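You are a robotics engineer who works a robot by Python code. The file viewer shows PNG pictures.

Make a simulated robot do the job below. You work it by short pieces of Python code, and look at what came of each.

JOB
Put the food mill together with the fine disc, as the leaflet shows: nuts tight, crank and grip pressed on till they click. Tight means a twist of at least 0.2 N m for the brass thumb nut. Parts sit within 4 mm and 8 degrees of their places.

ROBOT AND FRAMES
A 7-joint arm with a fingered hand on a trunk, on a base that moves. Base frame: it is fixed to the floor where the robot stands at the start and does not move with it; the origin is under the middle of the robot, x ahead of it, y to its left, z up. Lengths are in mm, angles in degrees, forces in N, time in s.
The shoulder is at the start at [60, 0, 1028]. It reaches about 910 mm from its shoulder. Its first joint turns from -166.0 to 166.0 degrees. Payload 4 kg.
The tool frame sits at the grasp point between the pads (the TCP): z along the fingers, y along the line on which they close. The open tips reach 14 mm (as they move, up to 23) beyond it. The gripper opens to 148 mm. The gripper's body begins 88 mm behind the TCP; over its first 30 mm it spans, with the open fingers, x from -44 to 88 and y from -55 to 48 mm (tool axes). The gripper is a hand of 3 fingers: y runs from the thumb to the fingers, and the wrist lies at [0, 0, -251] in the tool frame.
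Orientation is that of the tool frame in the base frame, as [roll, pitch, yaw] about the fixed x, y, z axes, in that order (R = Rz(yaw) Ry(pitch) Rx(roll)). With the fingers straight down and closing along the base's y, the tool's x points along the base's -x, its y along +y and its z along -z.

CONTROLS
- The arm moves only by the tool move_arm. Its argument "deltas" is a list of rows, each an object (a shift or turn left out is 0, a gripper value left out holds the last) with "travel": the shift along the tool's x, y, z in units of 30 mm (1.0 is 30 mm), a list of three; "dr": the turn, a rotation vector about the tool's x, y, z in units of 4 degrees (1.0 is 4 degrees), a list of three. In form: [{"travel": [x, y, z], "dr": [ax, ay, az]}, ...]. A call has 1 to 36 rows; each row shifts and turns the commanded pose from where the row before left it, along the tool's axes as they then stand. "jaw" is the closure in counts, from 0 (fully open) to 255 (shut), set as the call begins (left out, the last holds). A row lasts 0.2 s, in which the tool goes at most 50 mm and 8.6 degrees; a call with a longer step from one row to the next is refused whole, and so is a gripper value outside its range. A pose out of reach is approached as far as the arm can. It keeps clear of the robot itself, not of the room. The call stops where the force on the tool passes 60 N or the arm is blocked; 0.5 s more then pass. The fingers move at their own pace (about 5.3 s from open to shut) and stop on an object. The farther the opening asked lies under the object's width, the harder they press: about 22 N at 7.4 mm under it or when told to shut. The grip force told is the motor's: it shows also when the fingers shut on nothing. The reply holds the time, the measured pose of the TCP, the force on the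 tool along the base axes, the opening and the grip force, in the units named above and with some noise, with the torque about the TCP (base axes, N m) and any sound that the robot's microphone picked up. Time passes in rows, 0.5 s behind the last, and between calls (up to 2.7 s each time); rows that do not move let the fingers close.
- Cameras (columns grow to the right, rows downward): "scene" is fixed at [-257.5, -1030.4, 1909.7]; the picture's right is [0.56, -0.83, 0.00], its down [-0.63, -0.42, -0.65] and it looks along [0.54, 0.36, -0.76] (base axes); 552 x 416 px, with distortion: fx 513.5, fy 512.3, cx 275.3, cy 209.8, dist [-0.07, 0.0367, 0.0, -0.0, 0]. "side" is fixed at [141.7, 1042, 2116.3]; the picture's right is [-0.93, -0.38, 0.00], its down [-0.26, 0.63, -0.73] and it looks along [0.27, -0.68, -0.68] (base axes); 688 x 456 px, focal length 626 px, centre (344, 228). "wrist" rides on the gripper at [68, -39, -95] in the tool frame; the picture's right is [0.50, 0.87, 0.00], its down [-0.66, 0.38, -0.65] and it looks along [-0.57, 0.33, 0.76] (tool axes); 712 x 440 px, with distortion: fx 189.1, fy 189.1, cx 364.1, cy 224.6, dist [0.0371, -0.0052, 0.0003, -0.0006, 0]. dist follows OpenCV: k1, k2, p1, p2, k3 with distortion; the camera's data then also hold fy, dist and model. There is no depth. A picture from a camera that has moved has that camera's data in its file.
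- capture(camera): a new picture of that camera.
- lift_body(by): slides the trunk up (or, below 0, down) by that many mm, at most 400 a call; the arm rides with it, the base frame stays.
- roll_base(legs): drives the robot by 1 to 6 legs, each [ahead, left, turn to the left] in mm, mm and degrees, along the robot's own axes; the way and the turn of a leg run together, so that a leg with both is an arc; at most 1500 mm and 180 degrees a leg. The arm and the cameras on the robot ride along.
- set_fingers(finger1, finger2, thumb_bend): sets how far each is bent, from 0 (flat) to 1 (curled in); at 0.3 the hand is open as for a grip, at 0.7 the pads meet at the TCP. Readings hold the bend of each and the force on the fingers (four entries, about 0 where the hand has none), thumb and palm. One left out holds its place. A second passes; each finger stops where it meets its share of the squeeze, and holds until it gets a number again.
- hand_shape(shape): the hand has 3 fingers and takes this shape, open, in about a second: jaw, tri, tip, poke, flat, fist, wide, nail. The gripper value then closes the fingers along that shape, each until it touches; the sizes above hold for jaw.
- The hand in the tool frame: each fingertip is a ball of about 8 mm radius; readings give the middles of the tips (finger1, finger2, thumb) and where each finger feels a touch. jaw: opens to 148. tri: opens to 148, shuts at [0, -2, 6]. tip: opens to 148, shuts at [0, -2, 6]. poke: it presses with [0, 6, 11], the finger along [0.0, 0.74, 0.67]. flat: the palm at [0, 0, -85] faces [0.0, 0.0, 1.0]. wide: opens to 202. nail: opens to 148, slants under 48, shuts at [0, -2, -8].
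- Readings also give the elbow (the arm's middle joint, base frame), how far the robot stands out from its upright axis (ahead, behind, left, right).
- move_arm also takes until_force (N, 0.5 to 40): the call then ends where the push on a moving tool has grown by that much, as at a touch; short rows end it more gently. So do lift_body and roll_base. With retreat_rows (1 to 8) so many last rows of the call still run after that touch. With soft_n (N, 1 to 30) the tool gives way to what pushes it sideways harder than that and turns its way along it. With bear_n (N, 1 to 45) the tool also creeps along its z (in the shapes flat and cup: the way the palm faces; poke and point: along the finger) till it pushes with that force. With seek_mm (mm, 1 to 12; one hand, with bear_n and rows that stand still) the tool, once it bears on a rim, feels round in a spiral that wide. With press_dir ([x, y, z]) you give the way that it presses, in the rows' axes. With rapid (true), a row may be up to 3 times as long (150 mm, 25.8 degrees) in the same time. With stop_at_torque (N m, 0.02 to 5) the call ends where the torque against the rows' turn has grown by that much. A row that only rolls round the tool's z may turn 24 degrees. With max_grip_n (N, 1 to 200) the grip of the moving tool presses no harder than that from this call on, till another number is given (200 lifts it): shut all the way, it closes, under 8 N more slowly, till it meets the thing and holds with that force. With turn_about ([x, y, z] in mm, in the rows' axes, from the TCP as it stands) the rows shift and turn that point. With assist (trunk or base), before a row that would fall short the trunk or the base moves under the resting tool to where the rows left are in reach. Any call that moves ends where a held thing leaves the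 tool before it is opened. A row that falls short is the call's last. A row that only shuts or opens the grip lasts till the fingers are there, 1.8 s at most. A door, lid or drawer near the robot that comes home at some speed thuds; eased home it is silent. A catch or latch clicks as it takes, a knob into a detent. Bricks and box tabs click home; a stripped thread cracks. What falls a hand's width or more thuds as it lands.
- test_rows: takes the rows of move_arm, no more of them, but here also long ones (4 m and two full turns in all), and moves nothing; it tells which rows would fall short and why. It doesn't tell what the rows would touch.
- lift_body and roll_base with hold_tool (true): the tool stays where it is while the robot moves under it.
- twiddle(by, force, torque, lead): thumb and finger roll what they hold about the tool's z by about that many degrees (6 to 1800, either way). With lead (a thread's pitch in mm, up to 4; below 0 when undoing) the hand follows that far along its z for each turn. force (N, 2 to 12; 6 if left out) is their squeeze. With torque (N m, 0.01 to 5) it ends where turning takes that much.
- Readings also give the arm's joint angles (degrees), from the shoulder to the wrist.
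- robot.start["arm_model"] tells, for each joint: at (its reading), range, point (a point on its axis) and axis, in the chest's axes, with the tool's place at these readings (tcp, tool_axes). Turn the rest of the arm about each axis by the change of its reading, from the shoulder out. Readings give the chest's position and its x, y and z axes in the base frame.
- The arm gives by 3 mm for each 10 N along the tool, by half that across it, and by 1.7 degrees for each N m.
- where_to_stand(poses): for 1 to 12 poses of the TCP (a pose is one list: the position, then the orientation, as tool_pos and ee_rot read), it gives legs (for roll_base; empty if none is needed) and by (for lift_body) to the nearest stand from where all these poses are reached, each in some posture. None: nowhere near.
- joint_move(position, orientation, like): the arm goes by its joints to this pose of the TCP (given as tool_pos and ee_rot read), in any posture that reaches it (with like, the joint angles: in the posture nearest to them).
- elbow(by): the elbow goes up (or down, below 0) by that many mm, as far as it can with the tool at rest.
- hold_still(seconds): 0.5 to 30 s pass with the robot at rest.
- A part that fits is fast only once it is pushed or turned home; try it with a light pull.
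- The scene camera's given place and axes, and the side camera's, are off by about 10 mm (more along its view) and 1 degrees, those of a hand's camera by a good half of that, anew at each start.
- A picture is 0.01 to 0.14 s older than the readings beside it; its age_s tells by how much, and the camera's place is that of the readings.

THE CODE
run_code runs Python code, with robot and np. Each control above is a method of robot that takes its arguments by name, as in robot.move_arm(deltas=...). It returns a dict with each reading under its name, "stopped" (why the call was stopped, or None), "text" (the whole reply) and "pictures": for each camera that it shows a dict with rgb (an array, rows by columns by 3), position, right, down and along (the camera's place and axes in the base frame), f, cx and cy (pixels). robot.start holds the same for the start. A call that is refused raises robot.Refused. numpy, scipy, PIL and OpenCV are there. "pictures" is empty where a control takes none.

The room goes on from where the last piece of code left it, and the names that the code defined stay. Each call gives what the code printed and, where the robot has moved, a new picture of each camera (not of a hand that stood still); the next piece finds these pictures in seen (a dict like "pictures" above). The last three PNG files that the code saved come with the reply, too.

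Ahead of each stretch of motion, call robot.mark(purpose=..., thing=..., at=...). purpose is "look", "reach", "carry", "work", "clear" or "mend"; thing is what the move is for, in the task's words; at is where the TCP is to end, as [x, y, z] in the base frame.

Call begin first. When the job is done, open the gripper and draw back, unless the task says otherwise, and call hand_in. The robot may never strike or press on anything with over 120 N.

Request:
begin()

```text
The code runs in /workdir/runs/start0.
clock: 0.0
tool_pos: [-145.9, -214.9, 1164.9]
ee_rot: [179.9, -0.1, 180.0]
ft_force: [-0.1, -0.1, 0.1]
ft_torque: [-0.02, -0.02, 0.01]
opening: 147.8
grasp_force: 0.0
shape: jaw
bend: [0.3, 0.3, 0.3]
finger forces: [0.0, 0.1, 0.1, 0.1, 0.0, 0.1]
fingertips: [[70.9, 41.4, 5.7], [-71.1, 41.9, 5.9], [-0.1, -81.6, 5.8]]
joint angles: [125.6, -10.5, -6.8, 98.2, -1.2, 92.2, 137.7]
elbow: [70.7, 21.3, 1366.4]
trunk travel left (down, up): [-463.0, 127.0]
robot x, y, heading: [0.9, -0.3, 0.2]
stands out: [261.0, 285.0, 301.0, 305.0]
chest position: [-0.4, -0.6, 1028.4]
chest axes: [[1.0, 0.0, 0.0001], [0.0, 1.0, 0.0], [-0.0001, 0.0, 1.0]]
at 0 s; pictures: scene, wrist, side
```

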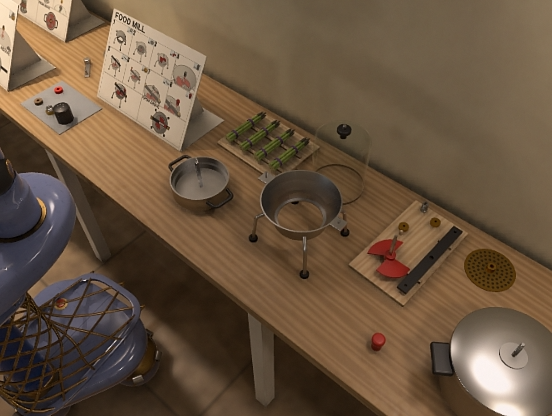

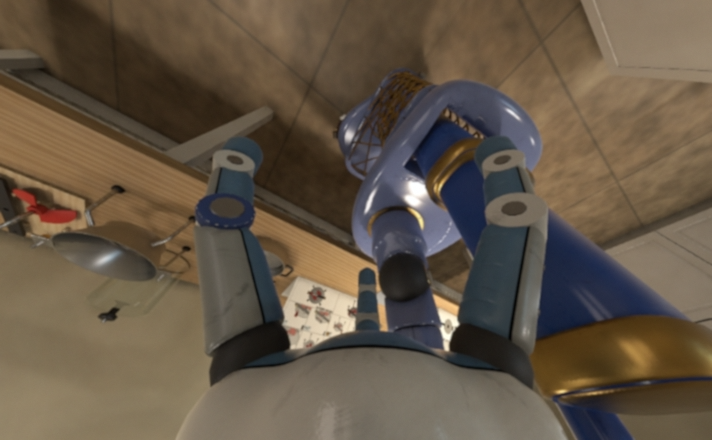

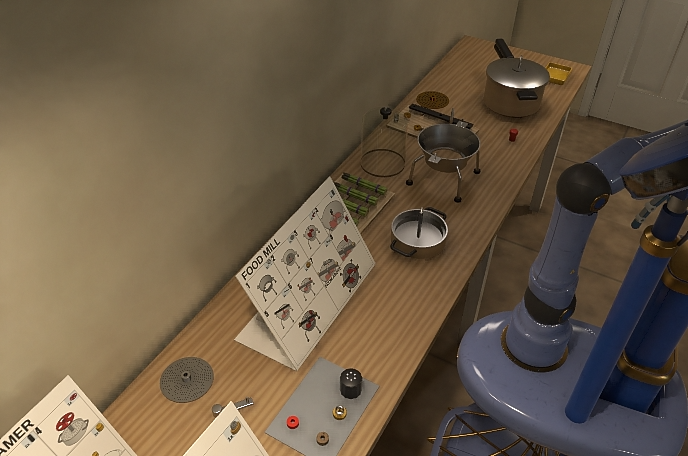

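```python
import cv2, numpy as np
from PIL import Image
print(robot.start.keys())
for k,v in robot.start.items():
    if k not in('pictures','text'): print(k,v)
for c,p in robot.start['pictures'].items():
    print(c,{k:v for k,v in p.items() if k!='rgb'})
def crop(img,x0,y0,x1,y1,s,name):
    im=Image.fromarray(np.asarray(img).astype(np.uint8)).crop((x0,y0,x1,y1)).resize(((x1-x0)*s,(y1-y0)*s),Image.LANCZOS); im.save(name)
P=robot.start['pictures']
crop(P['scene']['rgb'],85,0,235,160,7,'a.png')
crop(P['side']['rgb'],225,165,385,375,6,'b.png')
crop(P['scene']['rgb'],230,100,552,380,4,'c.png')
```

```text
dict_keys(['stopped', 'text', 'clock', 'tool_pos', 'ee_rot', 'ft_force', 'ft_torque', 'opening', 'grasp_force', 'shape', 'bend', 'finger forces', 'fingertips', 'joint angles', 'elbow', 'trunk travel left (down, up)', 'robot x, y, heading', 'stands out', 'chest position', 'chest axes', 'pictures', 'arm_model'])
stopped None
clock 0.0
tool_pos [-145.9, -214.9, 1164.9]
ee_rot [179.9, -0.1, 180.0]
ft_force [-0.1, -0.1, 0.1]
ft_torque [-0.02, -0.02, 0.01]
opening 147.8
grasp_force 0.0
shape jaw
bend [0.3, 0.3, 0.3]
finger forces [0.0, 0.1, 0.1, 0.1, 0.0, 0.1]
fingertips [[70.9, 41.4, 5.7], [-71.1, 41.9, 5.9], [-0.1, -81.6, 5.8]]
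joint angles [125.6, -10.5, -6.8, 98.2, -1.2, 92.2, 137.7]
elbow [70.7, 21.3, 1366.4]
trunk travel left (down, up) [-463.0, 127.0]
robot x, y, heading [0.9, -0.3, 0.2]
stands out [261.0, 285.0, 301.0, 305.0]
chest position [-0.4, -0.6, 1028.4]
chest axes [[1.0, 0.0, 0.0001], [0.0, 1.0, 0.0], [-0.0001, 0.0, 1.0]]
arm_model {'at': [125.58, -10.5, -6.77, 98.18, -1.23, 92.25, 137.71], 'range': [[-164.0, 164.0], [-84.0, 118.0], [-147.0, 147.0], [2.0, 147.0], [-164.0, 164.0], [-115.0, 115.0], [-172.0, 172.0]], 'point': [[60.1, 0.0, -161.7], [60.1, 0.0, 0.2], [70.8, 14.9, 99.5], [71.5, 23.3, 337.8], [2.4, -51.6, 378.3], [-145.5, -214.1, 386.9], [-145.5, -214.1, 316.9]], 'axis': [[-0.0001, 0.0, -1.0], [0.8133, -0.5818, -0.0001], [0.1061, 0.1481, 0.9833], [0.7402, -0.6721, 0.0214], [-0.6723, -0.7392, 0.0392], [0.7398, -0.6729, -0.0001], [0.0, 0.0001, -1.0]], 'slides': [False, False, False, False, False, False, False], 'tcp': [-145.5, -214.1, 136.2], 'tool_axes': [[-1.0, -0.0001, 0.0], [-0.0001, 1.0, 0.0001], [0.0, 0.0001, -1.0]]}
scene {'position': array([ -257.5, -1030.4,  1909.7]), 'right': array([ 0.5597, -0.8287,  0.    ]), 'down': array([-0.6288, -0.4246, -0.6514]), 'along': array([ 0.5398,  0.3646, -0.7587]), 'f': 513.5, 'cx': 275.3, 'cy': 209.8, 'fy': 512.3, 'dist': array([-0.07  ,  0.0367,  0.    , -0.    ,  0.    ]), 'model': 'radial', 'age_s': 0.079}
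wrist {'position': array([-211.7, -252.4, 1259.3]), 'right': array([-0.5014,  0.8653, -0.0013]), 'down': array([0.6535, 0.3796, 0.6548]), 'along': array([ 0.5671,  0.3275, -0.7558]), 'f': 189.1, 'cx': 364.1, 'cy': 224.6, 'fy': 189.1, 'dist': array([ 0.0371, -0.0052,  0.0003, -0.0006,  0.    ]), 'model': 'radial', 'age_s': 0.024}
side {'position': array([ 141.7, 1042. , 2116.3]), 'right': array([-0.9267, -0.3758,  0.    ]), 'down': array([-0.2567,  0.6328, -0.7305]), 'along': array([ 0.2746, -0.677 , -0.6829]), 'f': 625.6, 'cx': 344.0, 'cy': 228.0, 'age_s': 0.087}
at 0 s; pictures: a.png, b.png, c.png
```

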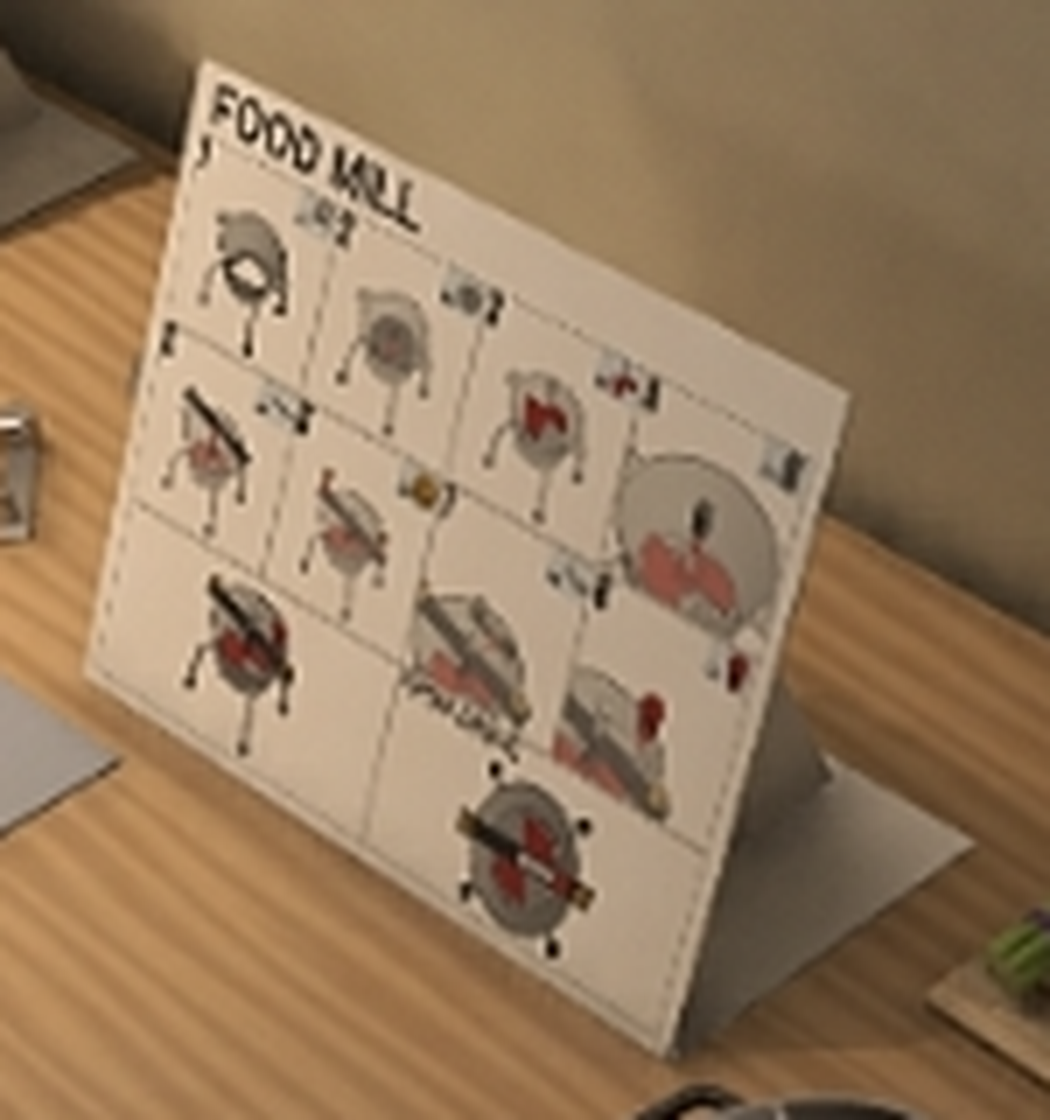

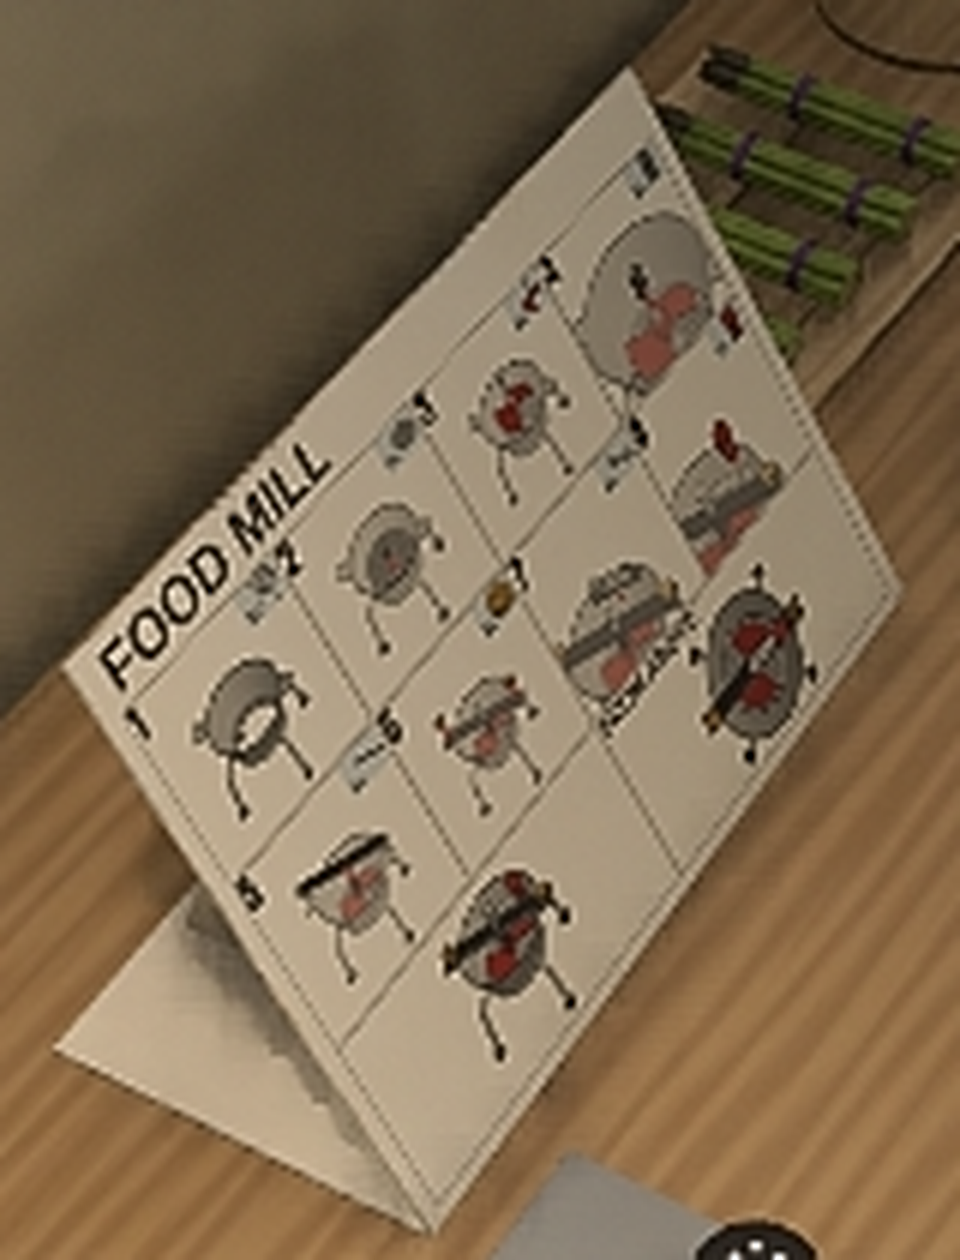

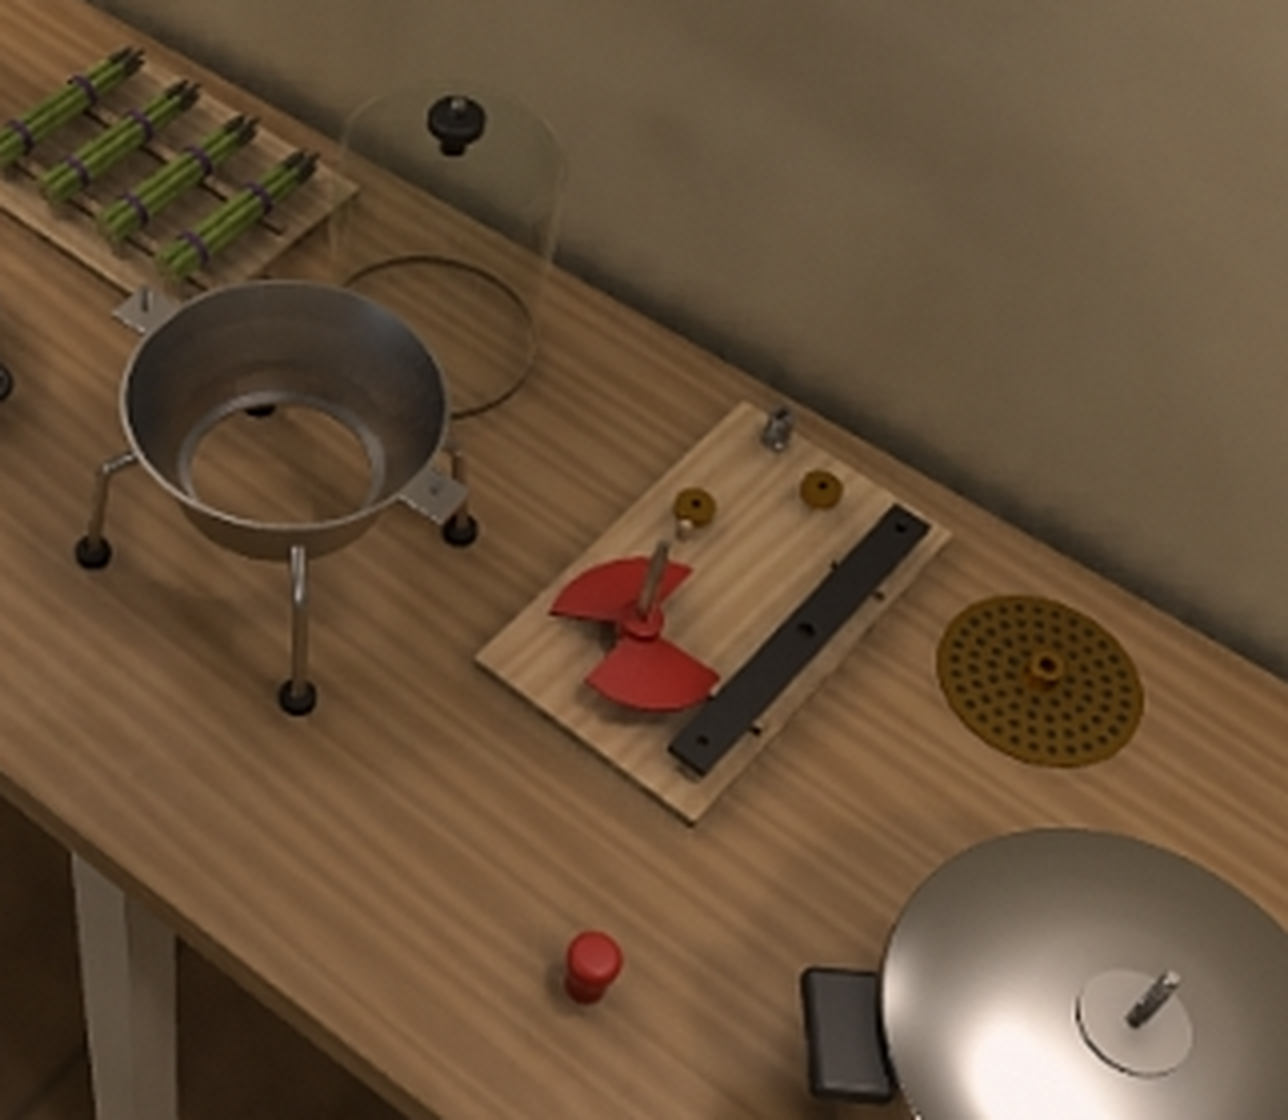

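```python
def avg(cam,n=12):
    L=[]
    for i in range(n):
        r=robot.capture(camera=cam); p=r['pictures'][cam]; L.append(np.asarray(p['rgb']).astype(float))
    p=dict(p); p['rgb']=np.mean(L,0); return p
SC=avg('scene'); SD=avg('side')
def gam(a,g=0.7): return 255*(np.clip(a,0,255)/255.)**g
crop(gam(SD['rgb']),140,330,400,456,5,'a.png')
crop(gam(SD['rgb']),350,60,580,270,5,'b.png')
crop(gam(SC['rgb']),0,0,130,150,8,'c.png')
```

```text
at 0 s; pictures: a.png, b.png, c.png
```

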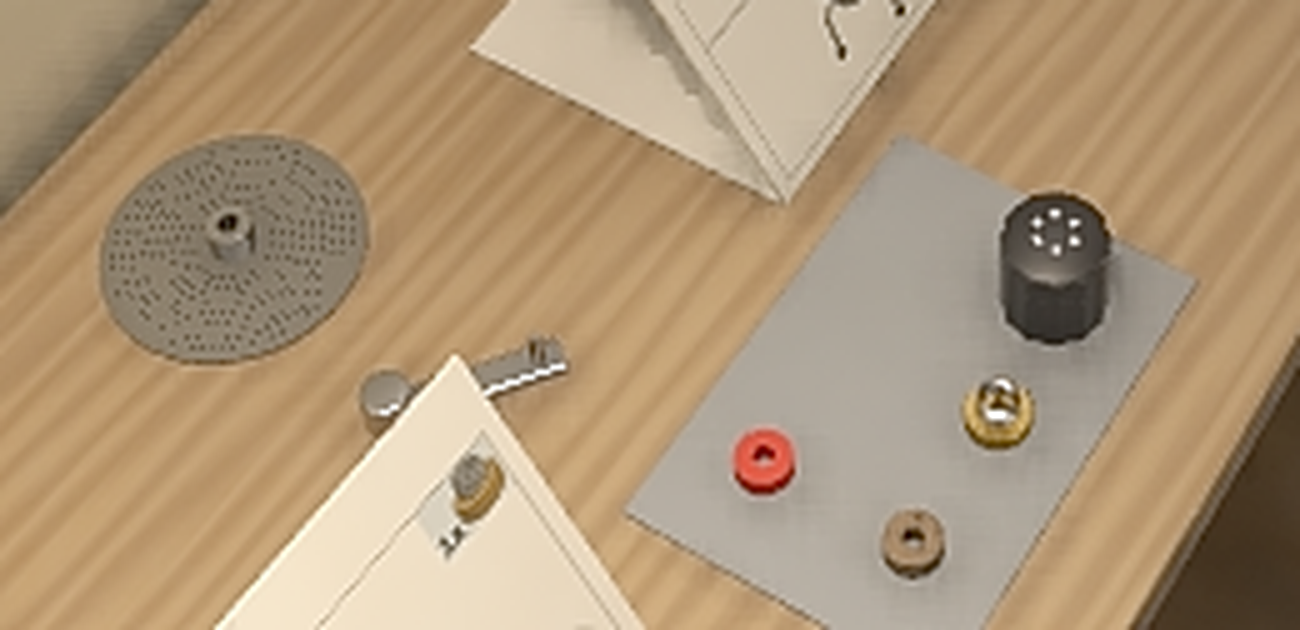

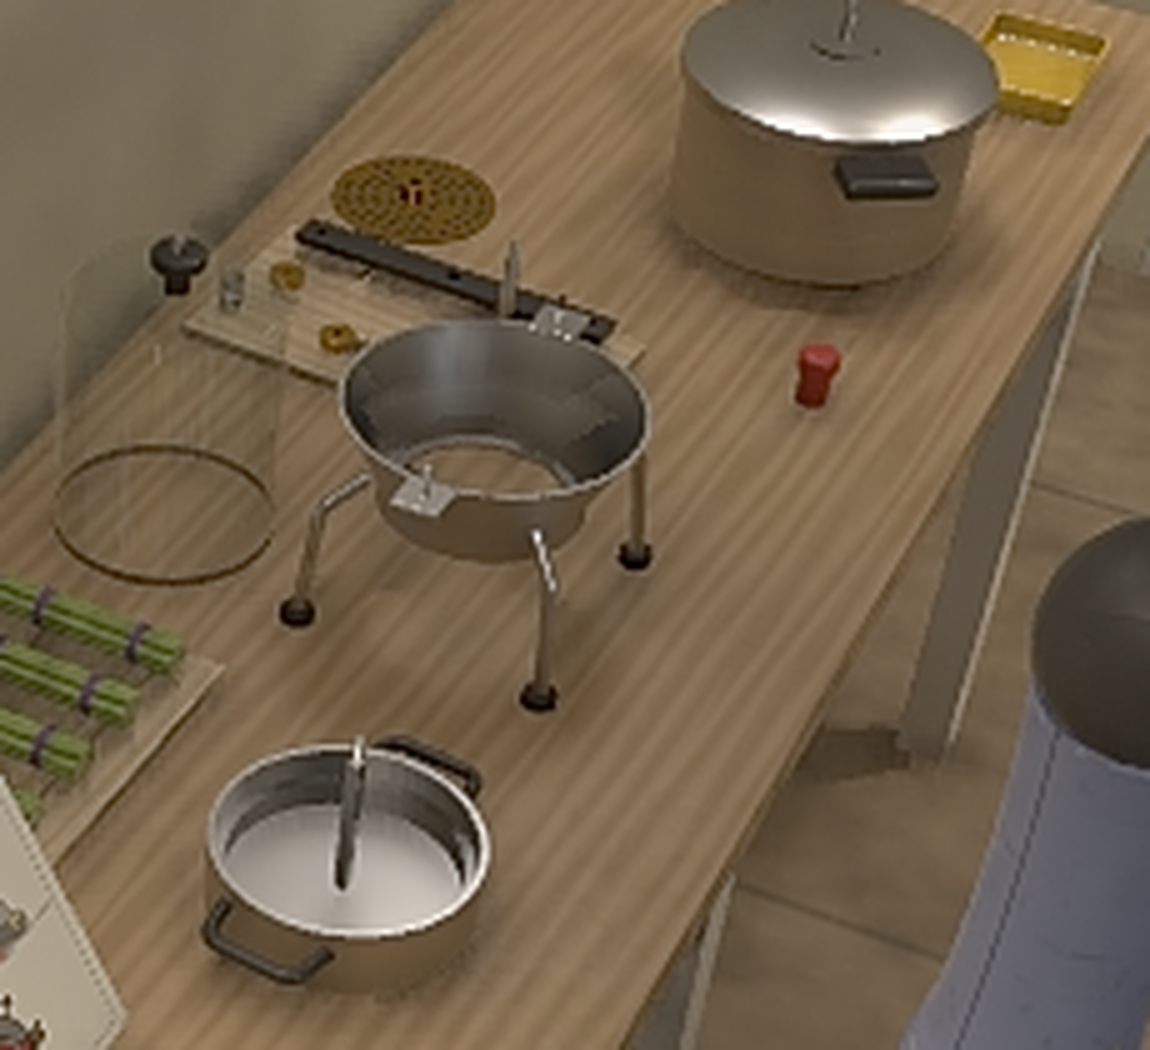

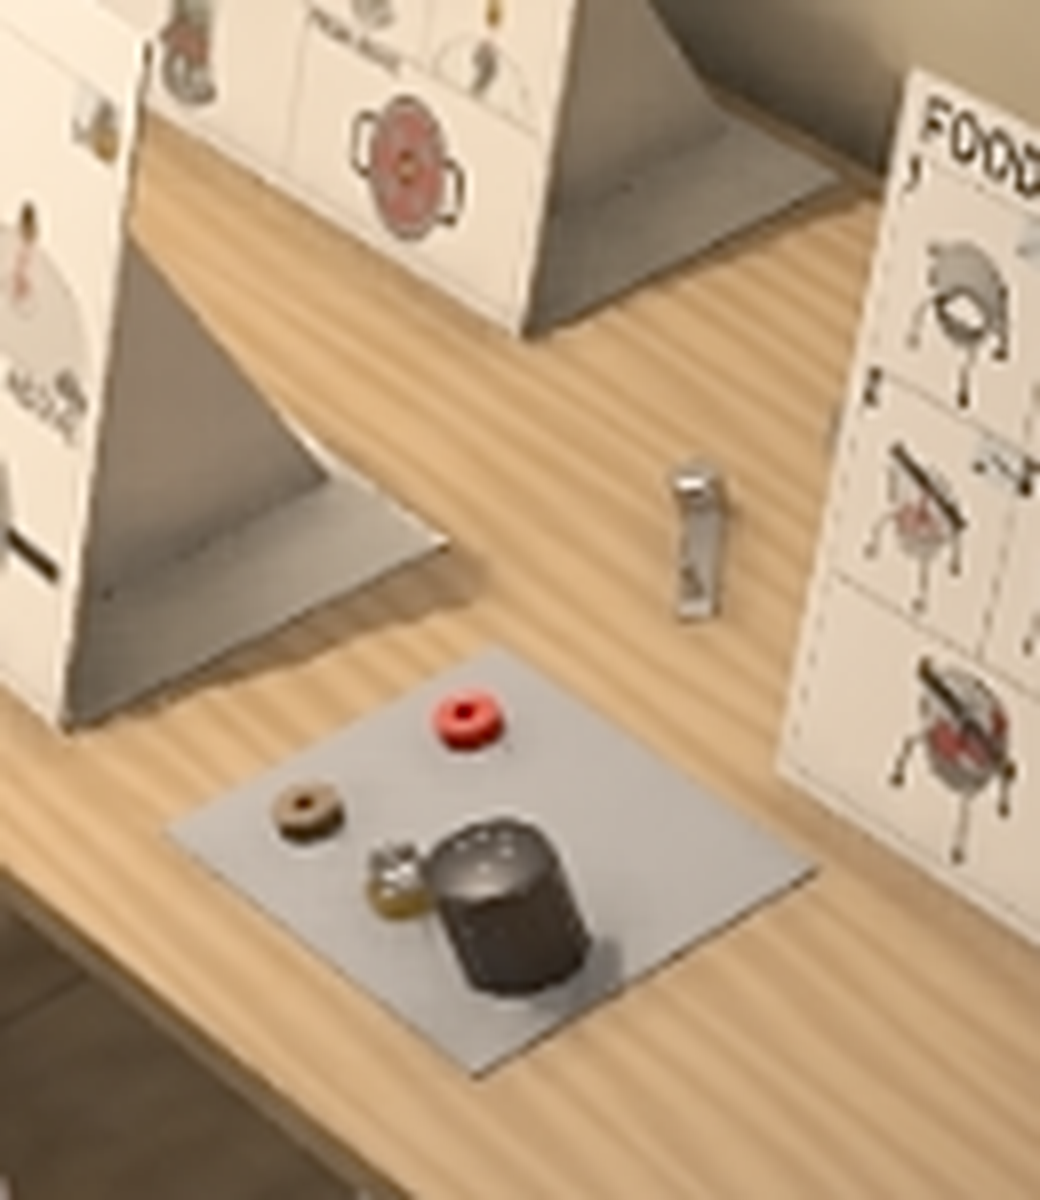

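```python
from scipy.spatial.transform import Rotation as Rot
def Kd(p):
    K=np.array([[p['f'],0,p['cx']],[0,p.get('fy',p['f']),p['cy']],[0,0,1.]]); d=np.array(p.get('dist',np.zeros(5)),float); return K,d
def Rc(p): return np.array([p['right'],p['down'],p['along']],float)
def ray(p,uv):
    K,d=Kd(p)
    n=cv2.undistortPointsIter(np.array([[uv]],float),K,d,None,None,(3,100,1e-9))[0,0]
    v=Rc(p).T@np.array([n[0],n[1],1]); return np.array(p['position'],float),v/np.linalg.norm(v)
def proj(p,X):
    K,d=Kd(p); X=np.atleast_2d(np.array(X,float)); c=(X-np.array(p['position']))@Rc(p).T
    uv,_=cv2.projectPoints(c,np.zeros(3),np.zeros(3),K,d); return uv[:,0,:]
def onz(p,uv,z):
    o,v=ray(p,uv); return o+v*(z-o[2])/v[2]
def tri(*obs):
    A=np.zeros((3,3));b=np.zeros(3);rs=[]
    for p,uv in obs:
        o,v=ray(p,uv);M=np.eye(3)-np.outer(v,v);A+=M;b+=M@o;rs.append((o,M))
    X=np.linalg.solve(A,b); return X,[round(float(np.linalg.norm(M@(X-o))),1) for o,M in rs]
np.set_printoptions(precision=1,suppress=True)
def u(x0,y0,s,x,y): return (x0+x/s-0.5,y0+y/s-0.5)
sc=lambda x,y:u(230,100,4,x,y); sb=lambda x,y:u(350,60,5,x,y); sa=lambda x,y:u(140,330,5,x,y); sl=lambda x,y:u(0,0,8,x,y)
pairs={'grip top':(sc(594,955),sb(819,355)),'foot FL':(sc(93,553),sb(538,698)),'foot FR':(sc(297,698),sb(635,556)),
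'studL':(sc(146,308),sb(427,492)),'studR':(sc(435,493),sb(562,322)),'nut1':(sc(695,503),sb(337,333)),'nut2':(sc(822,485),sb(287,270)),
'brassdisc':(sc(1047,664),sb(413,183)),'knob':(sc(458,103),sb(180,238)),'spring':(sc(778,430),sb(232,288)),'barmid':(sc(806,629),sb(454,273)),'barfar':(sc(901,527),sb(320,231)),
'redwasher':(sl(465,712),sa(764,455)),'brown':(sl(304,803),sa(913,537)),'matc':(sl(820,872),sa(901,135)),'matd':(sl(476,1078),sa(1199,281)),'mate':(sl(495,645),sa(626,513)),
'crankhub':(sl(694,478),sa(386,393)),
'leafTL':(u(85,0,7,203,60),u(225,165,6,62,665)),'leafTR':(u(85,0,7,850,395),u(225,165,6,630,68)),'leafBL':(u(85,0,7,83,672),u(225,165,6,432,1235)),'leafBR':(u(85,0,7,668,1058),u(225,165,6,905,588)),
'shafttop':(sc(686,522),sb(514,241))}
for k,(a,b) in pairs.items(): print(k,*tri((SC,a),(SD,b)))
def rect(p,c,name):
    H=cv2.getPerspectiveTransform(np.float32(c),np.float32([[0,0],[1200,0],[0,1000],[1200,1000]]))
    Image.fromarray(cv2.warpPerspective(gam(p['rgb']).astype(np.uint8),H,(1200,1000),flags=cv2.INTER_LANCZOS4)).save(name)
rect(SD,[pairs[k][1] for k in('leafTL','leafTR','leafBL','leafBR')],'a.png')
rect(SC,[pairs[k][0] for k in('leafTL','leafTR','leafBL','leafBR')],'b.png')
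crop(gam(SC['rgb']),340,190,480,315,9,'c.png')
```

```text
grip top [ 295.7 -924.   848.7] [12.9, 12.9]
foot FL [ 389.7 -511.9  820.1] [11.0, 11.0]
foot FR [ 367.8 -684.7  817.9] [12.2, 12.2]
studL [ 474.8 -497.9  971.4] [12.1, 12.1]
studR [ 447.5 -722.5  965. ] [14.0, 14.0]
nut1 [ 626.4 -831.4  845.6] [15.2, 15.2]
nut2 [ 685.5 -896.1  847.5] [16.1, 16.1]
brassdisc [  638.5 -1071.4   834.7] [16.9, 16.9]
knob [ 675.1 -602.9 1046.8] [14.2, 14.2]
spring [ 713.4 -852.5  850.2] [15.0, 15.0]
barmid [ 568.3 -934.   849.5] [15.5, 15.5]
barfar [ 678.4 -953.8  849.9] [16.6, 16.6]
redwasher [525.8 412.1 853.5] [5.3, 5.3]
brown [447.7 422.9 851.4] [3.9, 3.9]
matc [545.6 219.4 834.7] [7.1, 7.1]
matd [380.2 242.2 832.2] [5.1, 5.1]
mate [574.  454.9 842.6] [5.9, 5.9]
crankhub [695.2 451.8 862.4] [6.7, 6.7]
leafTL [ 723.9  261.7 1101.3] [8.1, 8.1]
leafTR [ 676.2 -154.9 1093.2] [11.5, 11.5]
leafBL [579.4 281.2 841.6] [7.4, 7.4]
leafBR [ 531.3 -136.9  833.4] [10.0, 10.0]
shafttop [ 516.5 -850.4  944.7] [22.7, 22.7]
at 0 s; pictures: a.png, b.png, c.png
```

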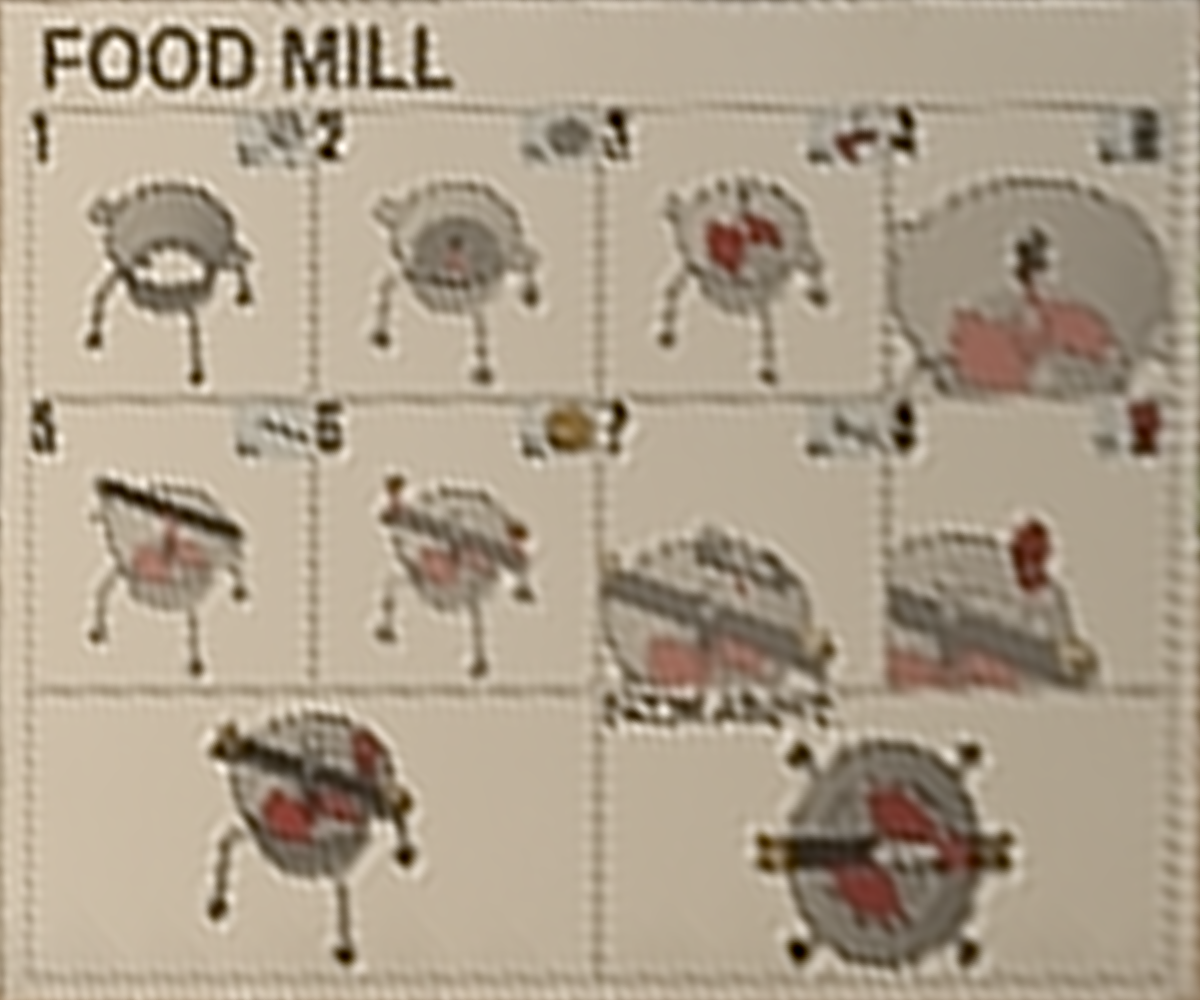

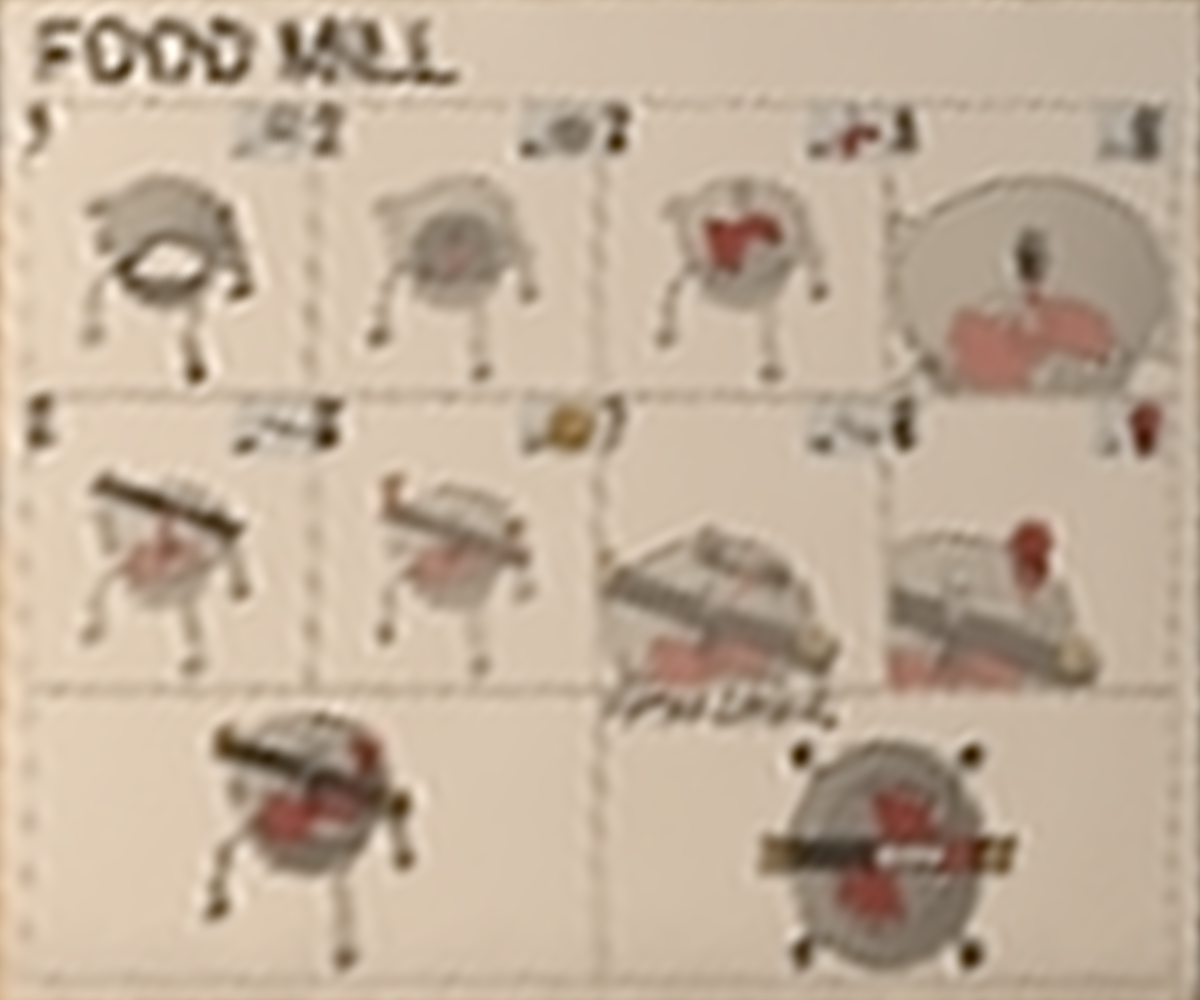

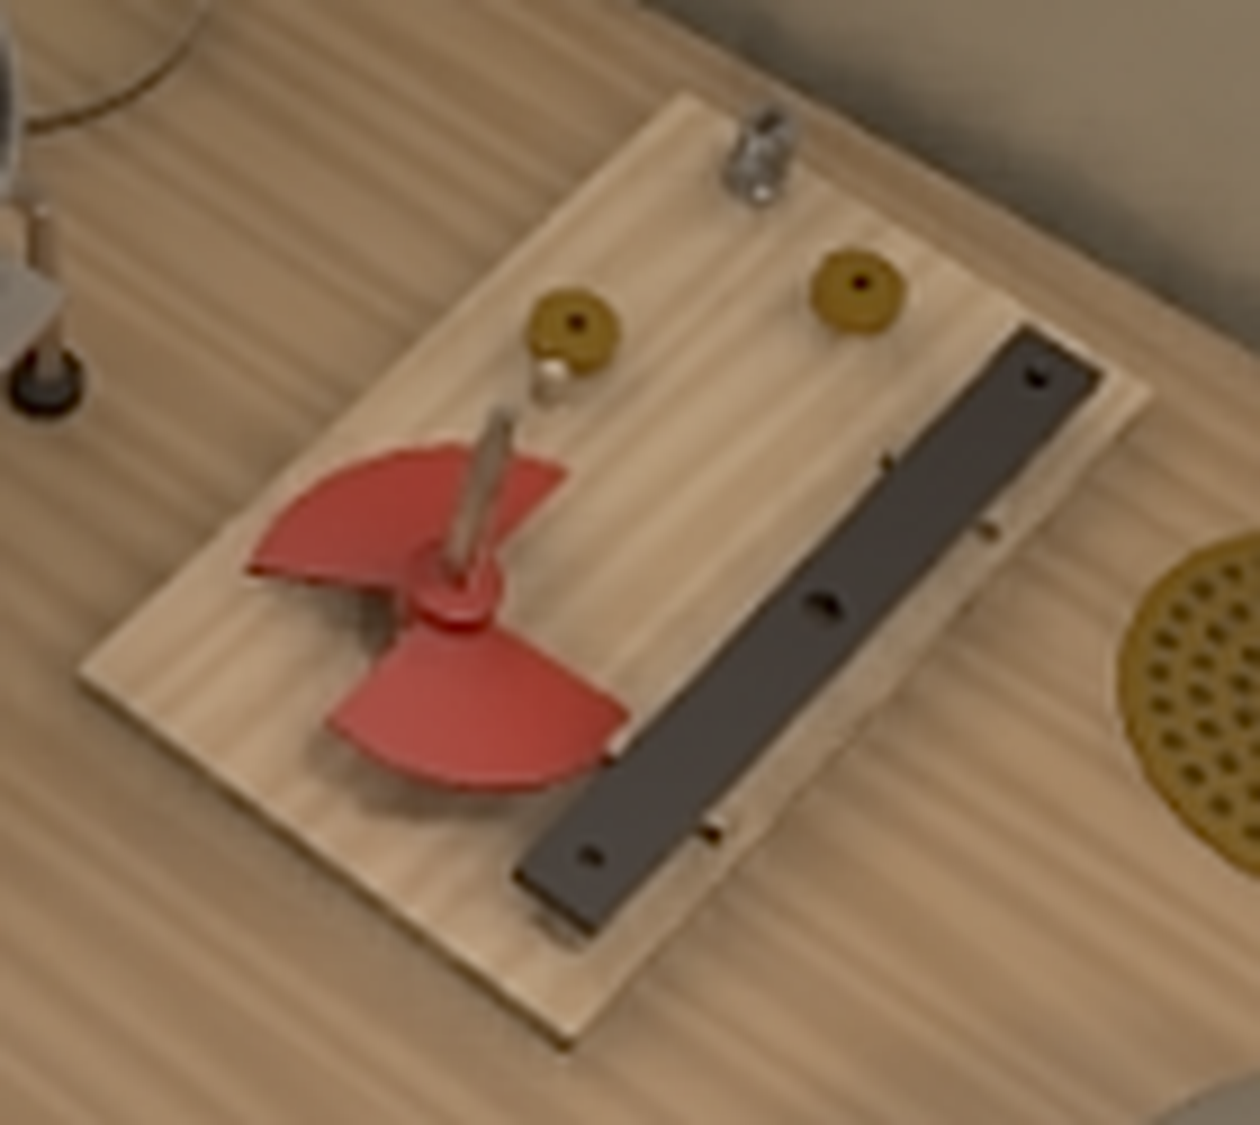

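```python
from scipy.optimize import least_squares
def adj(p,d):
    q=dict(p); R=Rot.from_rotvec(np.radians(d[3:6])).as_matrix()
    q['position']=np.array(p['position'])+d[:3]
    for k in('right','down','along'): q[k]=R@np.array(p[k])
    return q
OBS=[]
for k,(a,b) in pairs.items():
    if k=='shafttop': continue
    OBS.append((k,'scene',a,0.5)); OBS.append((k,'side',b,0.5))
ZC={'matc':(1.5,1),'matd':(1.5,1),'mate':(1.5,1),'leafBL':(2,2),'leafBR':(2,2),'foot FL':(5,2),'foot FR':(5,2)}
names=sorted({o[0] for o in OBS})
X0=np.array([tri((SC,pairs[k][0]),(SD,pairs[k][1]))[0] for k in names])
def res(x):
    cams={'scene':adj(SC,x[:6]),'side':adj(SD,x[6:12])}; zt=x[12]; X=dict(zip(names,x[13:].reshape(-1,3)))
    r=list(x[:12]/np.array([8,8,8,.6,.6,.6]*2))
    for k,c,uv,s in OBS: r+=list((proj(cams[c],X[k])[0]-uv)/s)
    for k,(dz,s) in ZC.items(): r.append((X[k][2]-zt-dz)/s)
    r.append(X['studL'][2]-X['studR'][2]); r.append(X['leafTL'][2]-X['leafTR'][2]); r.append(X['nut1'][2]-X['nut2'][2]); r.append(X['barmid'][2]-X['barfar'][2])
    return np.array(r)
s=least_squares(res,np.r_[np.zeros(12),825,X0.ravel()])
print(s.cost,np.round(s.x[:13],2).tolist())
PT=dict(zip(names,s.x[13:].reshape(-1,3)))
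for k in PT: print(k,PT[k])
SC2=adj(SC,s.x[:6]);SD2=adj(SD,s.x[6:12]);ZT=s.x[12]
print('disc',onz(SD2,sa(234,249),ZT+2),[onz(SD2,sa(*q),ZT+2) for q in[(99,275),(370,225),(255,133),(210,366)]], 'hubtop',[onz(SD2,sa(229,223),ZT+h) for h in (14,18,22)])
print('edge',[onz(SC2,q,ZT) for q in [sc(0,770),sc(445,1118),sl(0,862),sl(415,1198)]],[onz(SD2,q,ZT) for q in [sa(1300,335),sa(1130,628),sb(1148,150),sb(618,1048)]])
print('back',[onz(SC2,q,ZT) for q in [sc(140,0),sc(1286,685)]],[onz(SD2,q,ZT) for q in [sa(0,220),sa(215,0)]])
def top(p,z,x0,x1,y0,y1,s):
    xs=np.arange(x1,x0,-1/s);ys=np.arange(y1,y0,-1/s);XX,YY=np.meshgrid(xs,ys,indexing='ij')
    Pn=np.c_[XX.ravel(),YY.ravel(),np.full(XX.size,z)]
    K,d=Kd(p); c=(Pn-np.array(p['position']))@Rc(p).T; a=c[:,0]/c[:,2]; b=c[:,1]/c[:,2]; r2=a*a+b*b; f=1+d[0]*r2+d[1]*r2*r2
    uu=K[0,0]*(a*f+2*d[2]*a*b+d[3]*(r2+2*a*a))+K[0,2]; vv=K[1,1]*(b*f+d[2]*(r2+2*b*b)+2*d[3]*a*b)+K[1,2]
    bad=(c[:,2]<1)|(r2>7); uu[bad]=-9
    return cv2.remap(gam(np.asarray(p['rgb'],float)).astype(np.uint8),uu.reshape(XX.shape).astype(np.float32),vv.reshape(XX.shape).astype(np.float32),cv2.INTER_CUBIC)
Image.fromarray(np.vstack([top(SC2,ZT,-300,950,-1400,800,.6),top(SD2,ZT,-300,950,-1400,800,.6)])).save('a.png')
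```

```text
7.4749608112175006 [0.15, 0.13, -0.73, -0.47, 0.66, -0.29, -0.15, -0.13, 0.73, -0.77, 0.37, 0.26, 825.78]
barfar [ 668.3 -971.2  860.3]
barmid [ 558.3 -951.3  860.5]
brassdisc [  628.2 -1087.7   846.9]
brown [442.2 399.5 839.8]
crankhub [691.7 430.3 846.5]
foot FL [ 379.5 -534.   829.6]
foot FR [ 357.3 -704.8  830.6]
grip top [ 284.7 -940.2  867.2]
knob [ 668.3 -621.8 1050. ]
leafBL [573.9 257.6 829.6]
leafBR [ 523.7 -161.   830.3]
leafTL [ 722.4  240.9 1088.8]
leafTR [ 671.6 -176.2 1088.8]
matc [539.1 195.7 826.8]
matd [373.  217.6 826.7]
mate [569.3 432.4 827.6]
nut1 [ 616.2 -849.9  855.1]
nut2 [ 676.4 -914.3  855.3]
redwasher [520.6 389.1 840.8]
spring [ 703.9 -871.   857.4]
studL [ 466.6 -519.   976.5]
studR [ 438.1 -741.2  976.2]
disc [807.5 381.7 827.8] [array([858.8, 418.9, 827.8]), array([754.4, 344.6, 827.8]), array([835.1, 320. , 827.8]), array([782.6, 440.5, 827.8])] hubtop [array([811.6, 376.3, 839.8]), array([809.5, 378.4, 843.8]), array([807.4, 380.5, 847.8])]
edge [array([ 215.8, -580.8,  825.8]), array([ 174.9, -912.5,  825.8]), array([352.5, 496.7, 825.8]), array([312.6, 182.7, 825.8])] [array([319.1, 226.9, 825.8]), array([340.9, 395.2, 825.8]), array([  101.5, -1410.7,   825.8]), array([ 257.9, -250.6,  825.8])]
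back [array([ 876.5, -229.5,  825.8]), array([  715.5, -1223.6,   825.8])] [array([922. , 410.4, 825.8]), array([900.7, 255.7, 825.8])]
at 0 s; pictures: a.png
```

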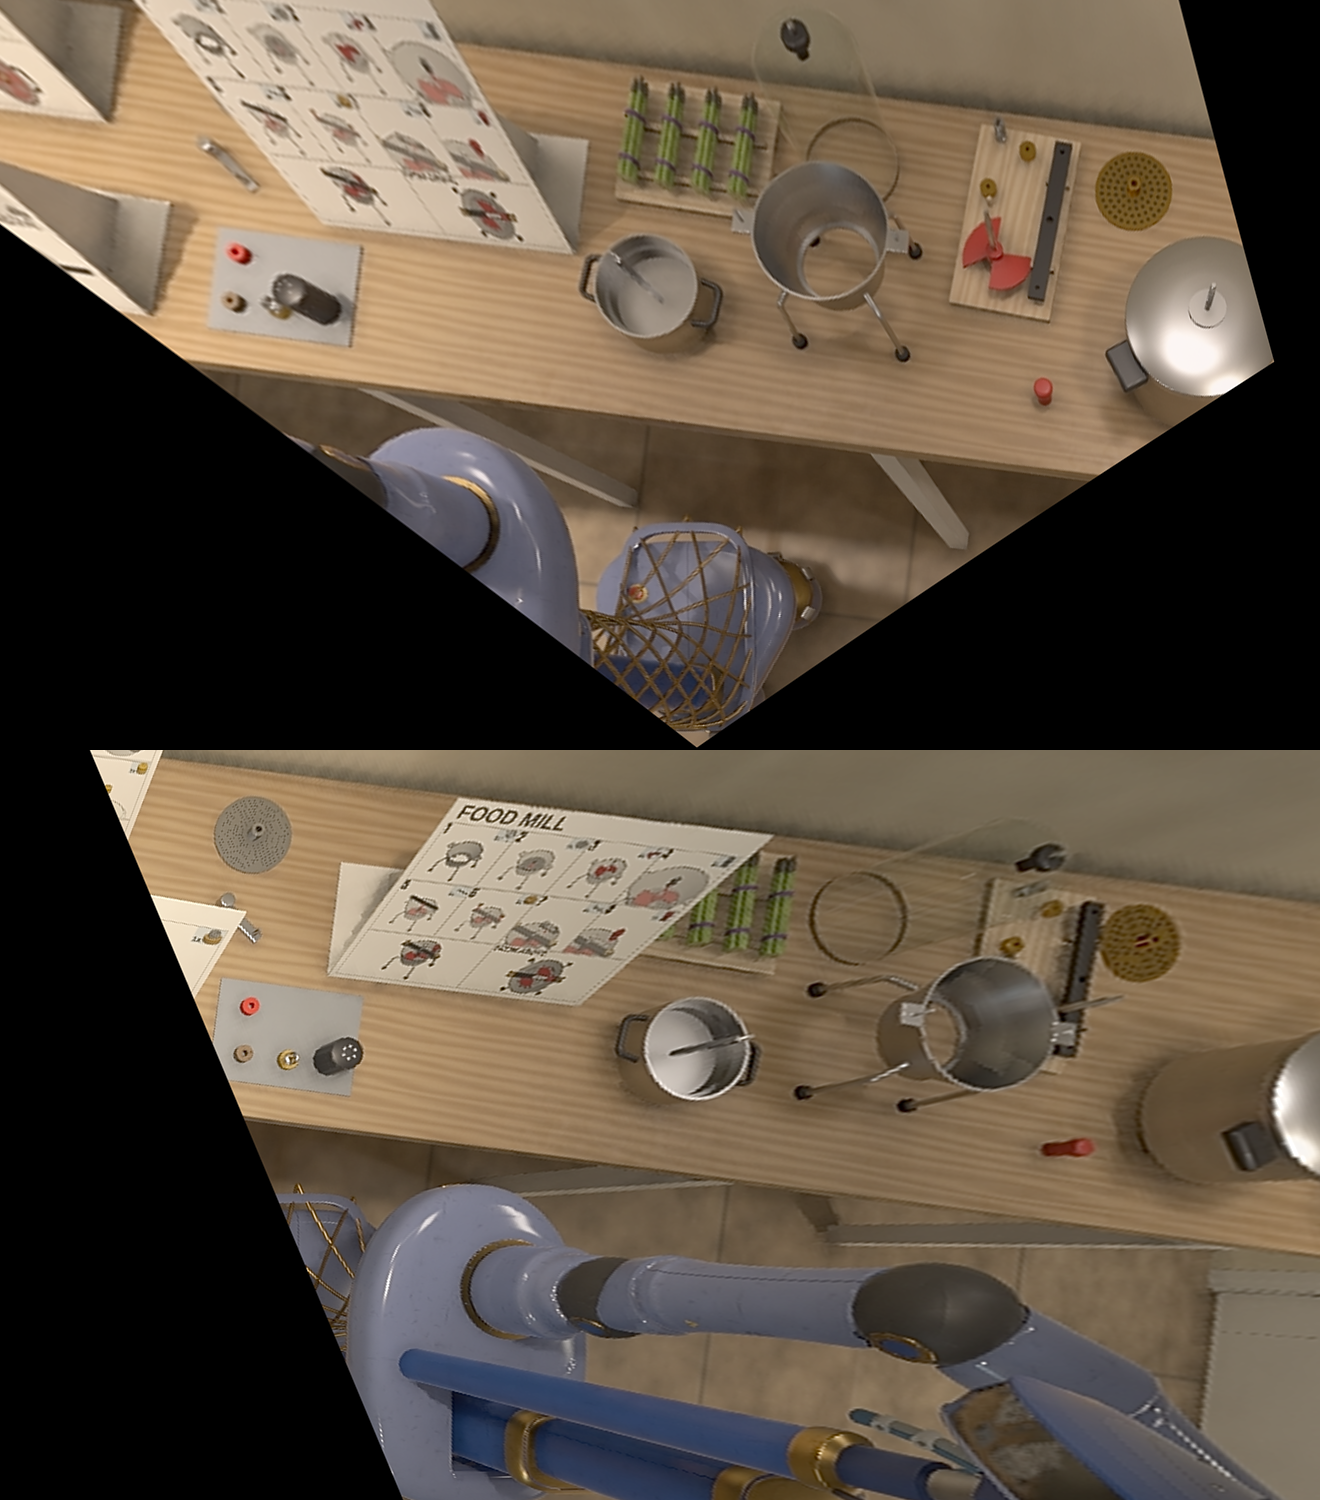

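```python
print('legs',onz(SC2,(104,258),0),onz(SC2,(264,400),0),onz(SD2,sb(925,757),0))
print('steamer leaflet',onz(SC2,sl(68,730),ZT),onz(SD2,sa(455,353),1089),onz(SC2,sl(450,543),ZT),'other',onz(SC2,sl(525,338),ZT),onz(SD2,(68,376),1089))
AM=robot.start['arm_model']
def fk(q):
    T=np.eye(4);pts=[]
    for i in range(7):
        a=np.array(AM['axis'][i]);p=np.array(AM['point'][i]);R=Rot.from_rotvec(a/np.linalg.norm(a)*np.radians(q[i]-AM['at'][i])).as_matrix()
        pts.append(T[:3,:3]@p+T[:3,3]);M=np.eye(4);M[:3,:3]=R;M[:3,3]=p-R@p;T=T@M
    return T[:3,:3]@np.array(AM['tcp'])+T[:3,3],T[:3,:3]@np.array(AM['tool_axes']).T,pts
for q in([0,0,0,0,0,0,0],[0,70,0,40,0,70,0],[0,80,0,20,0,80,0]):
    t,R,pts=fk(q);print(q,t,Rot.from_matrix(R).as_euler('xyz',degrees=True),pts[3],pts[5])
print(robot.where_to_stand(poses=[[807,381,845,180,0,180],[807,381,1000,180,0,180]]))
print(robot.where_to_stand(poses=[[452,-630,930,180,0,180],[452,-630,1120,180,0,180],[704,-871,860,180,0,180],[285,-940,860,180,0,180]]))
crop(gam(SC['rgb'],.5),0,140,200,416,4,'a.png');crop(gam(SD['rgb'],.5),420,110,688,456,3,'b.png')
```

```text
legs [400.1 339.8   0. ] [ 275.3 -624.5    0. ] [  137.9 -1612.4     0. ]
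steamer leaflet [426.7 548.5 825.8] [ 571.7  522.4 1089. ] [613.2 515.3 825.8] other [748.1 619.6 825.8] [ 885.7  596.8 1089. ]
[0, 0, 0, 0, 0, 0, 0] [ 60.5  -0.  910.8] [ 0.  0. 90.] [ 96.8  -0.  336.8] [ 60.4  -0.  660.1]
[0, 70, 0, 40, 0, 70, 0] [ 705.2   -0.1 -246.2] [-180.    0.   90.] [389.   -0.   80.9] [705.2  -0.    4.5]
[0, 80, 0, 20, 0, 80, 0] [ 722.6   -0.  -248.5] [-180.    0.   90.] [398.   -0.   22.5] [722.7  -0.    2.2]
{'stopped': None, 'text': 'legs: [[375.0, 0.0, 0.0]]\nby: 100.0', 'legs': [[375.0, 0.0, 0.0]], 'by': 100.0, 'pictures': {}}
{'stopped': None, 'text': 'legs: None\nby: None', 'legs': None, 'by': None, 'pictures': {}}
at 0 s; pictures: scene, wrist, side, a.png, b.png
```

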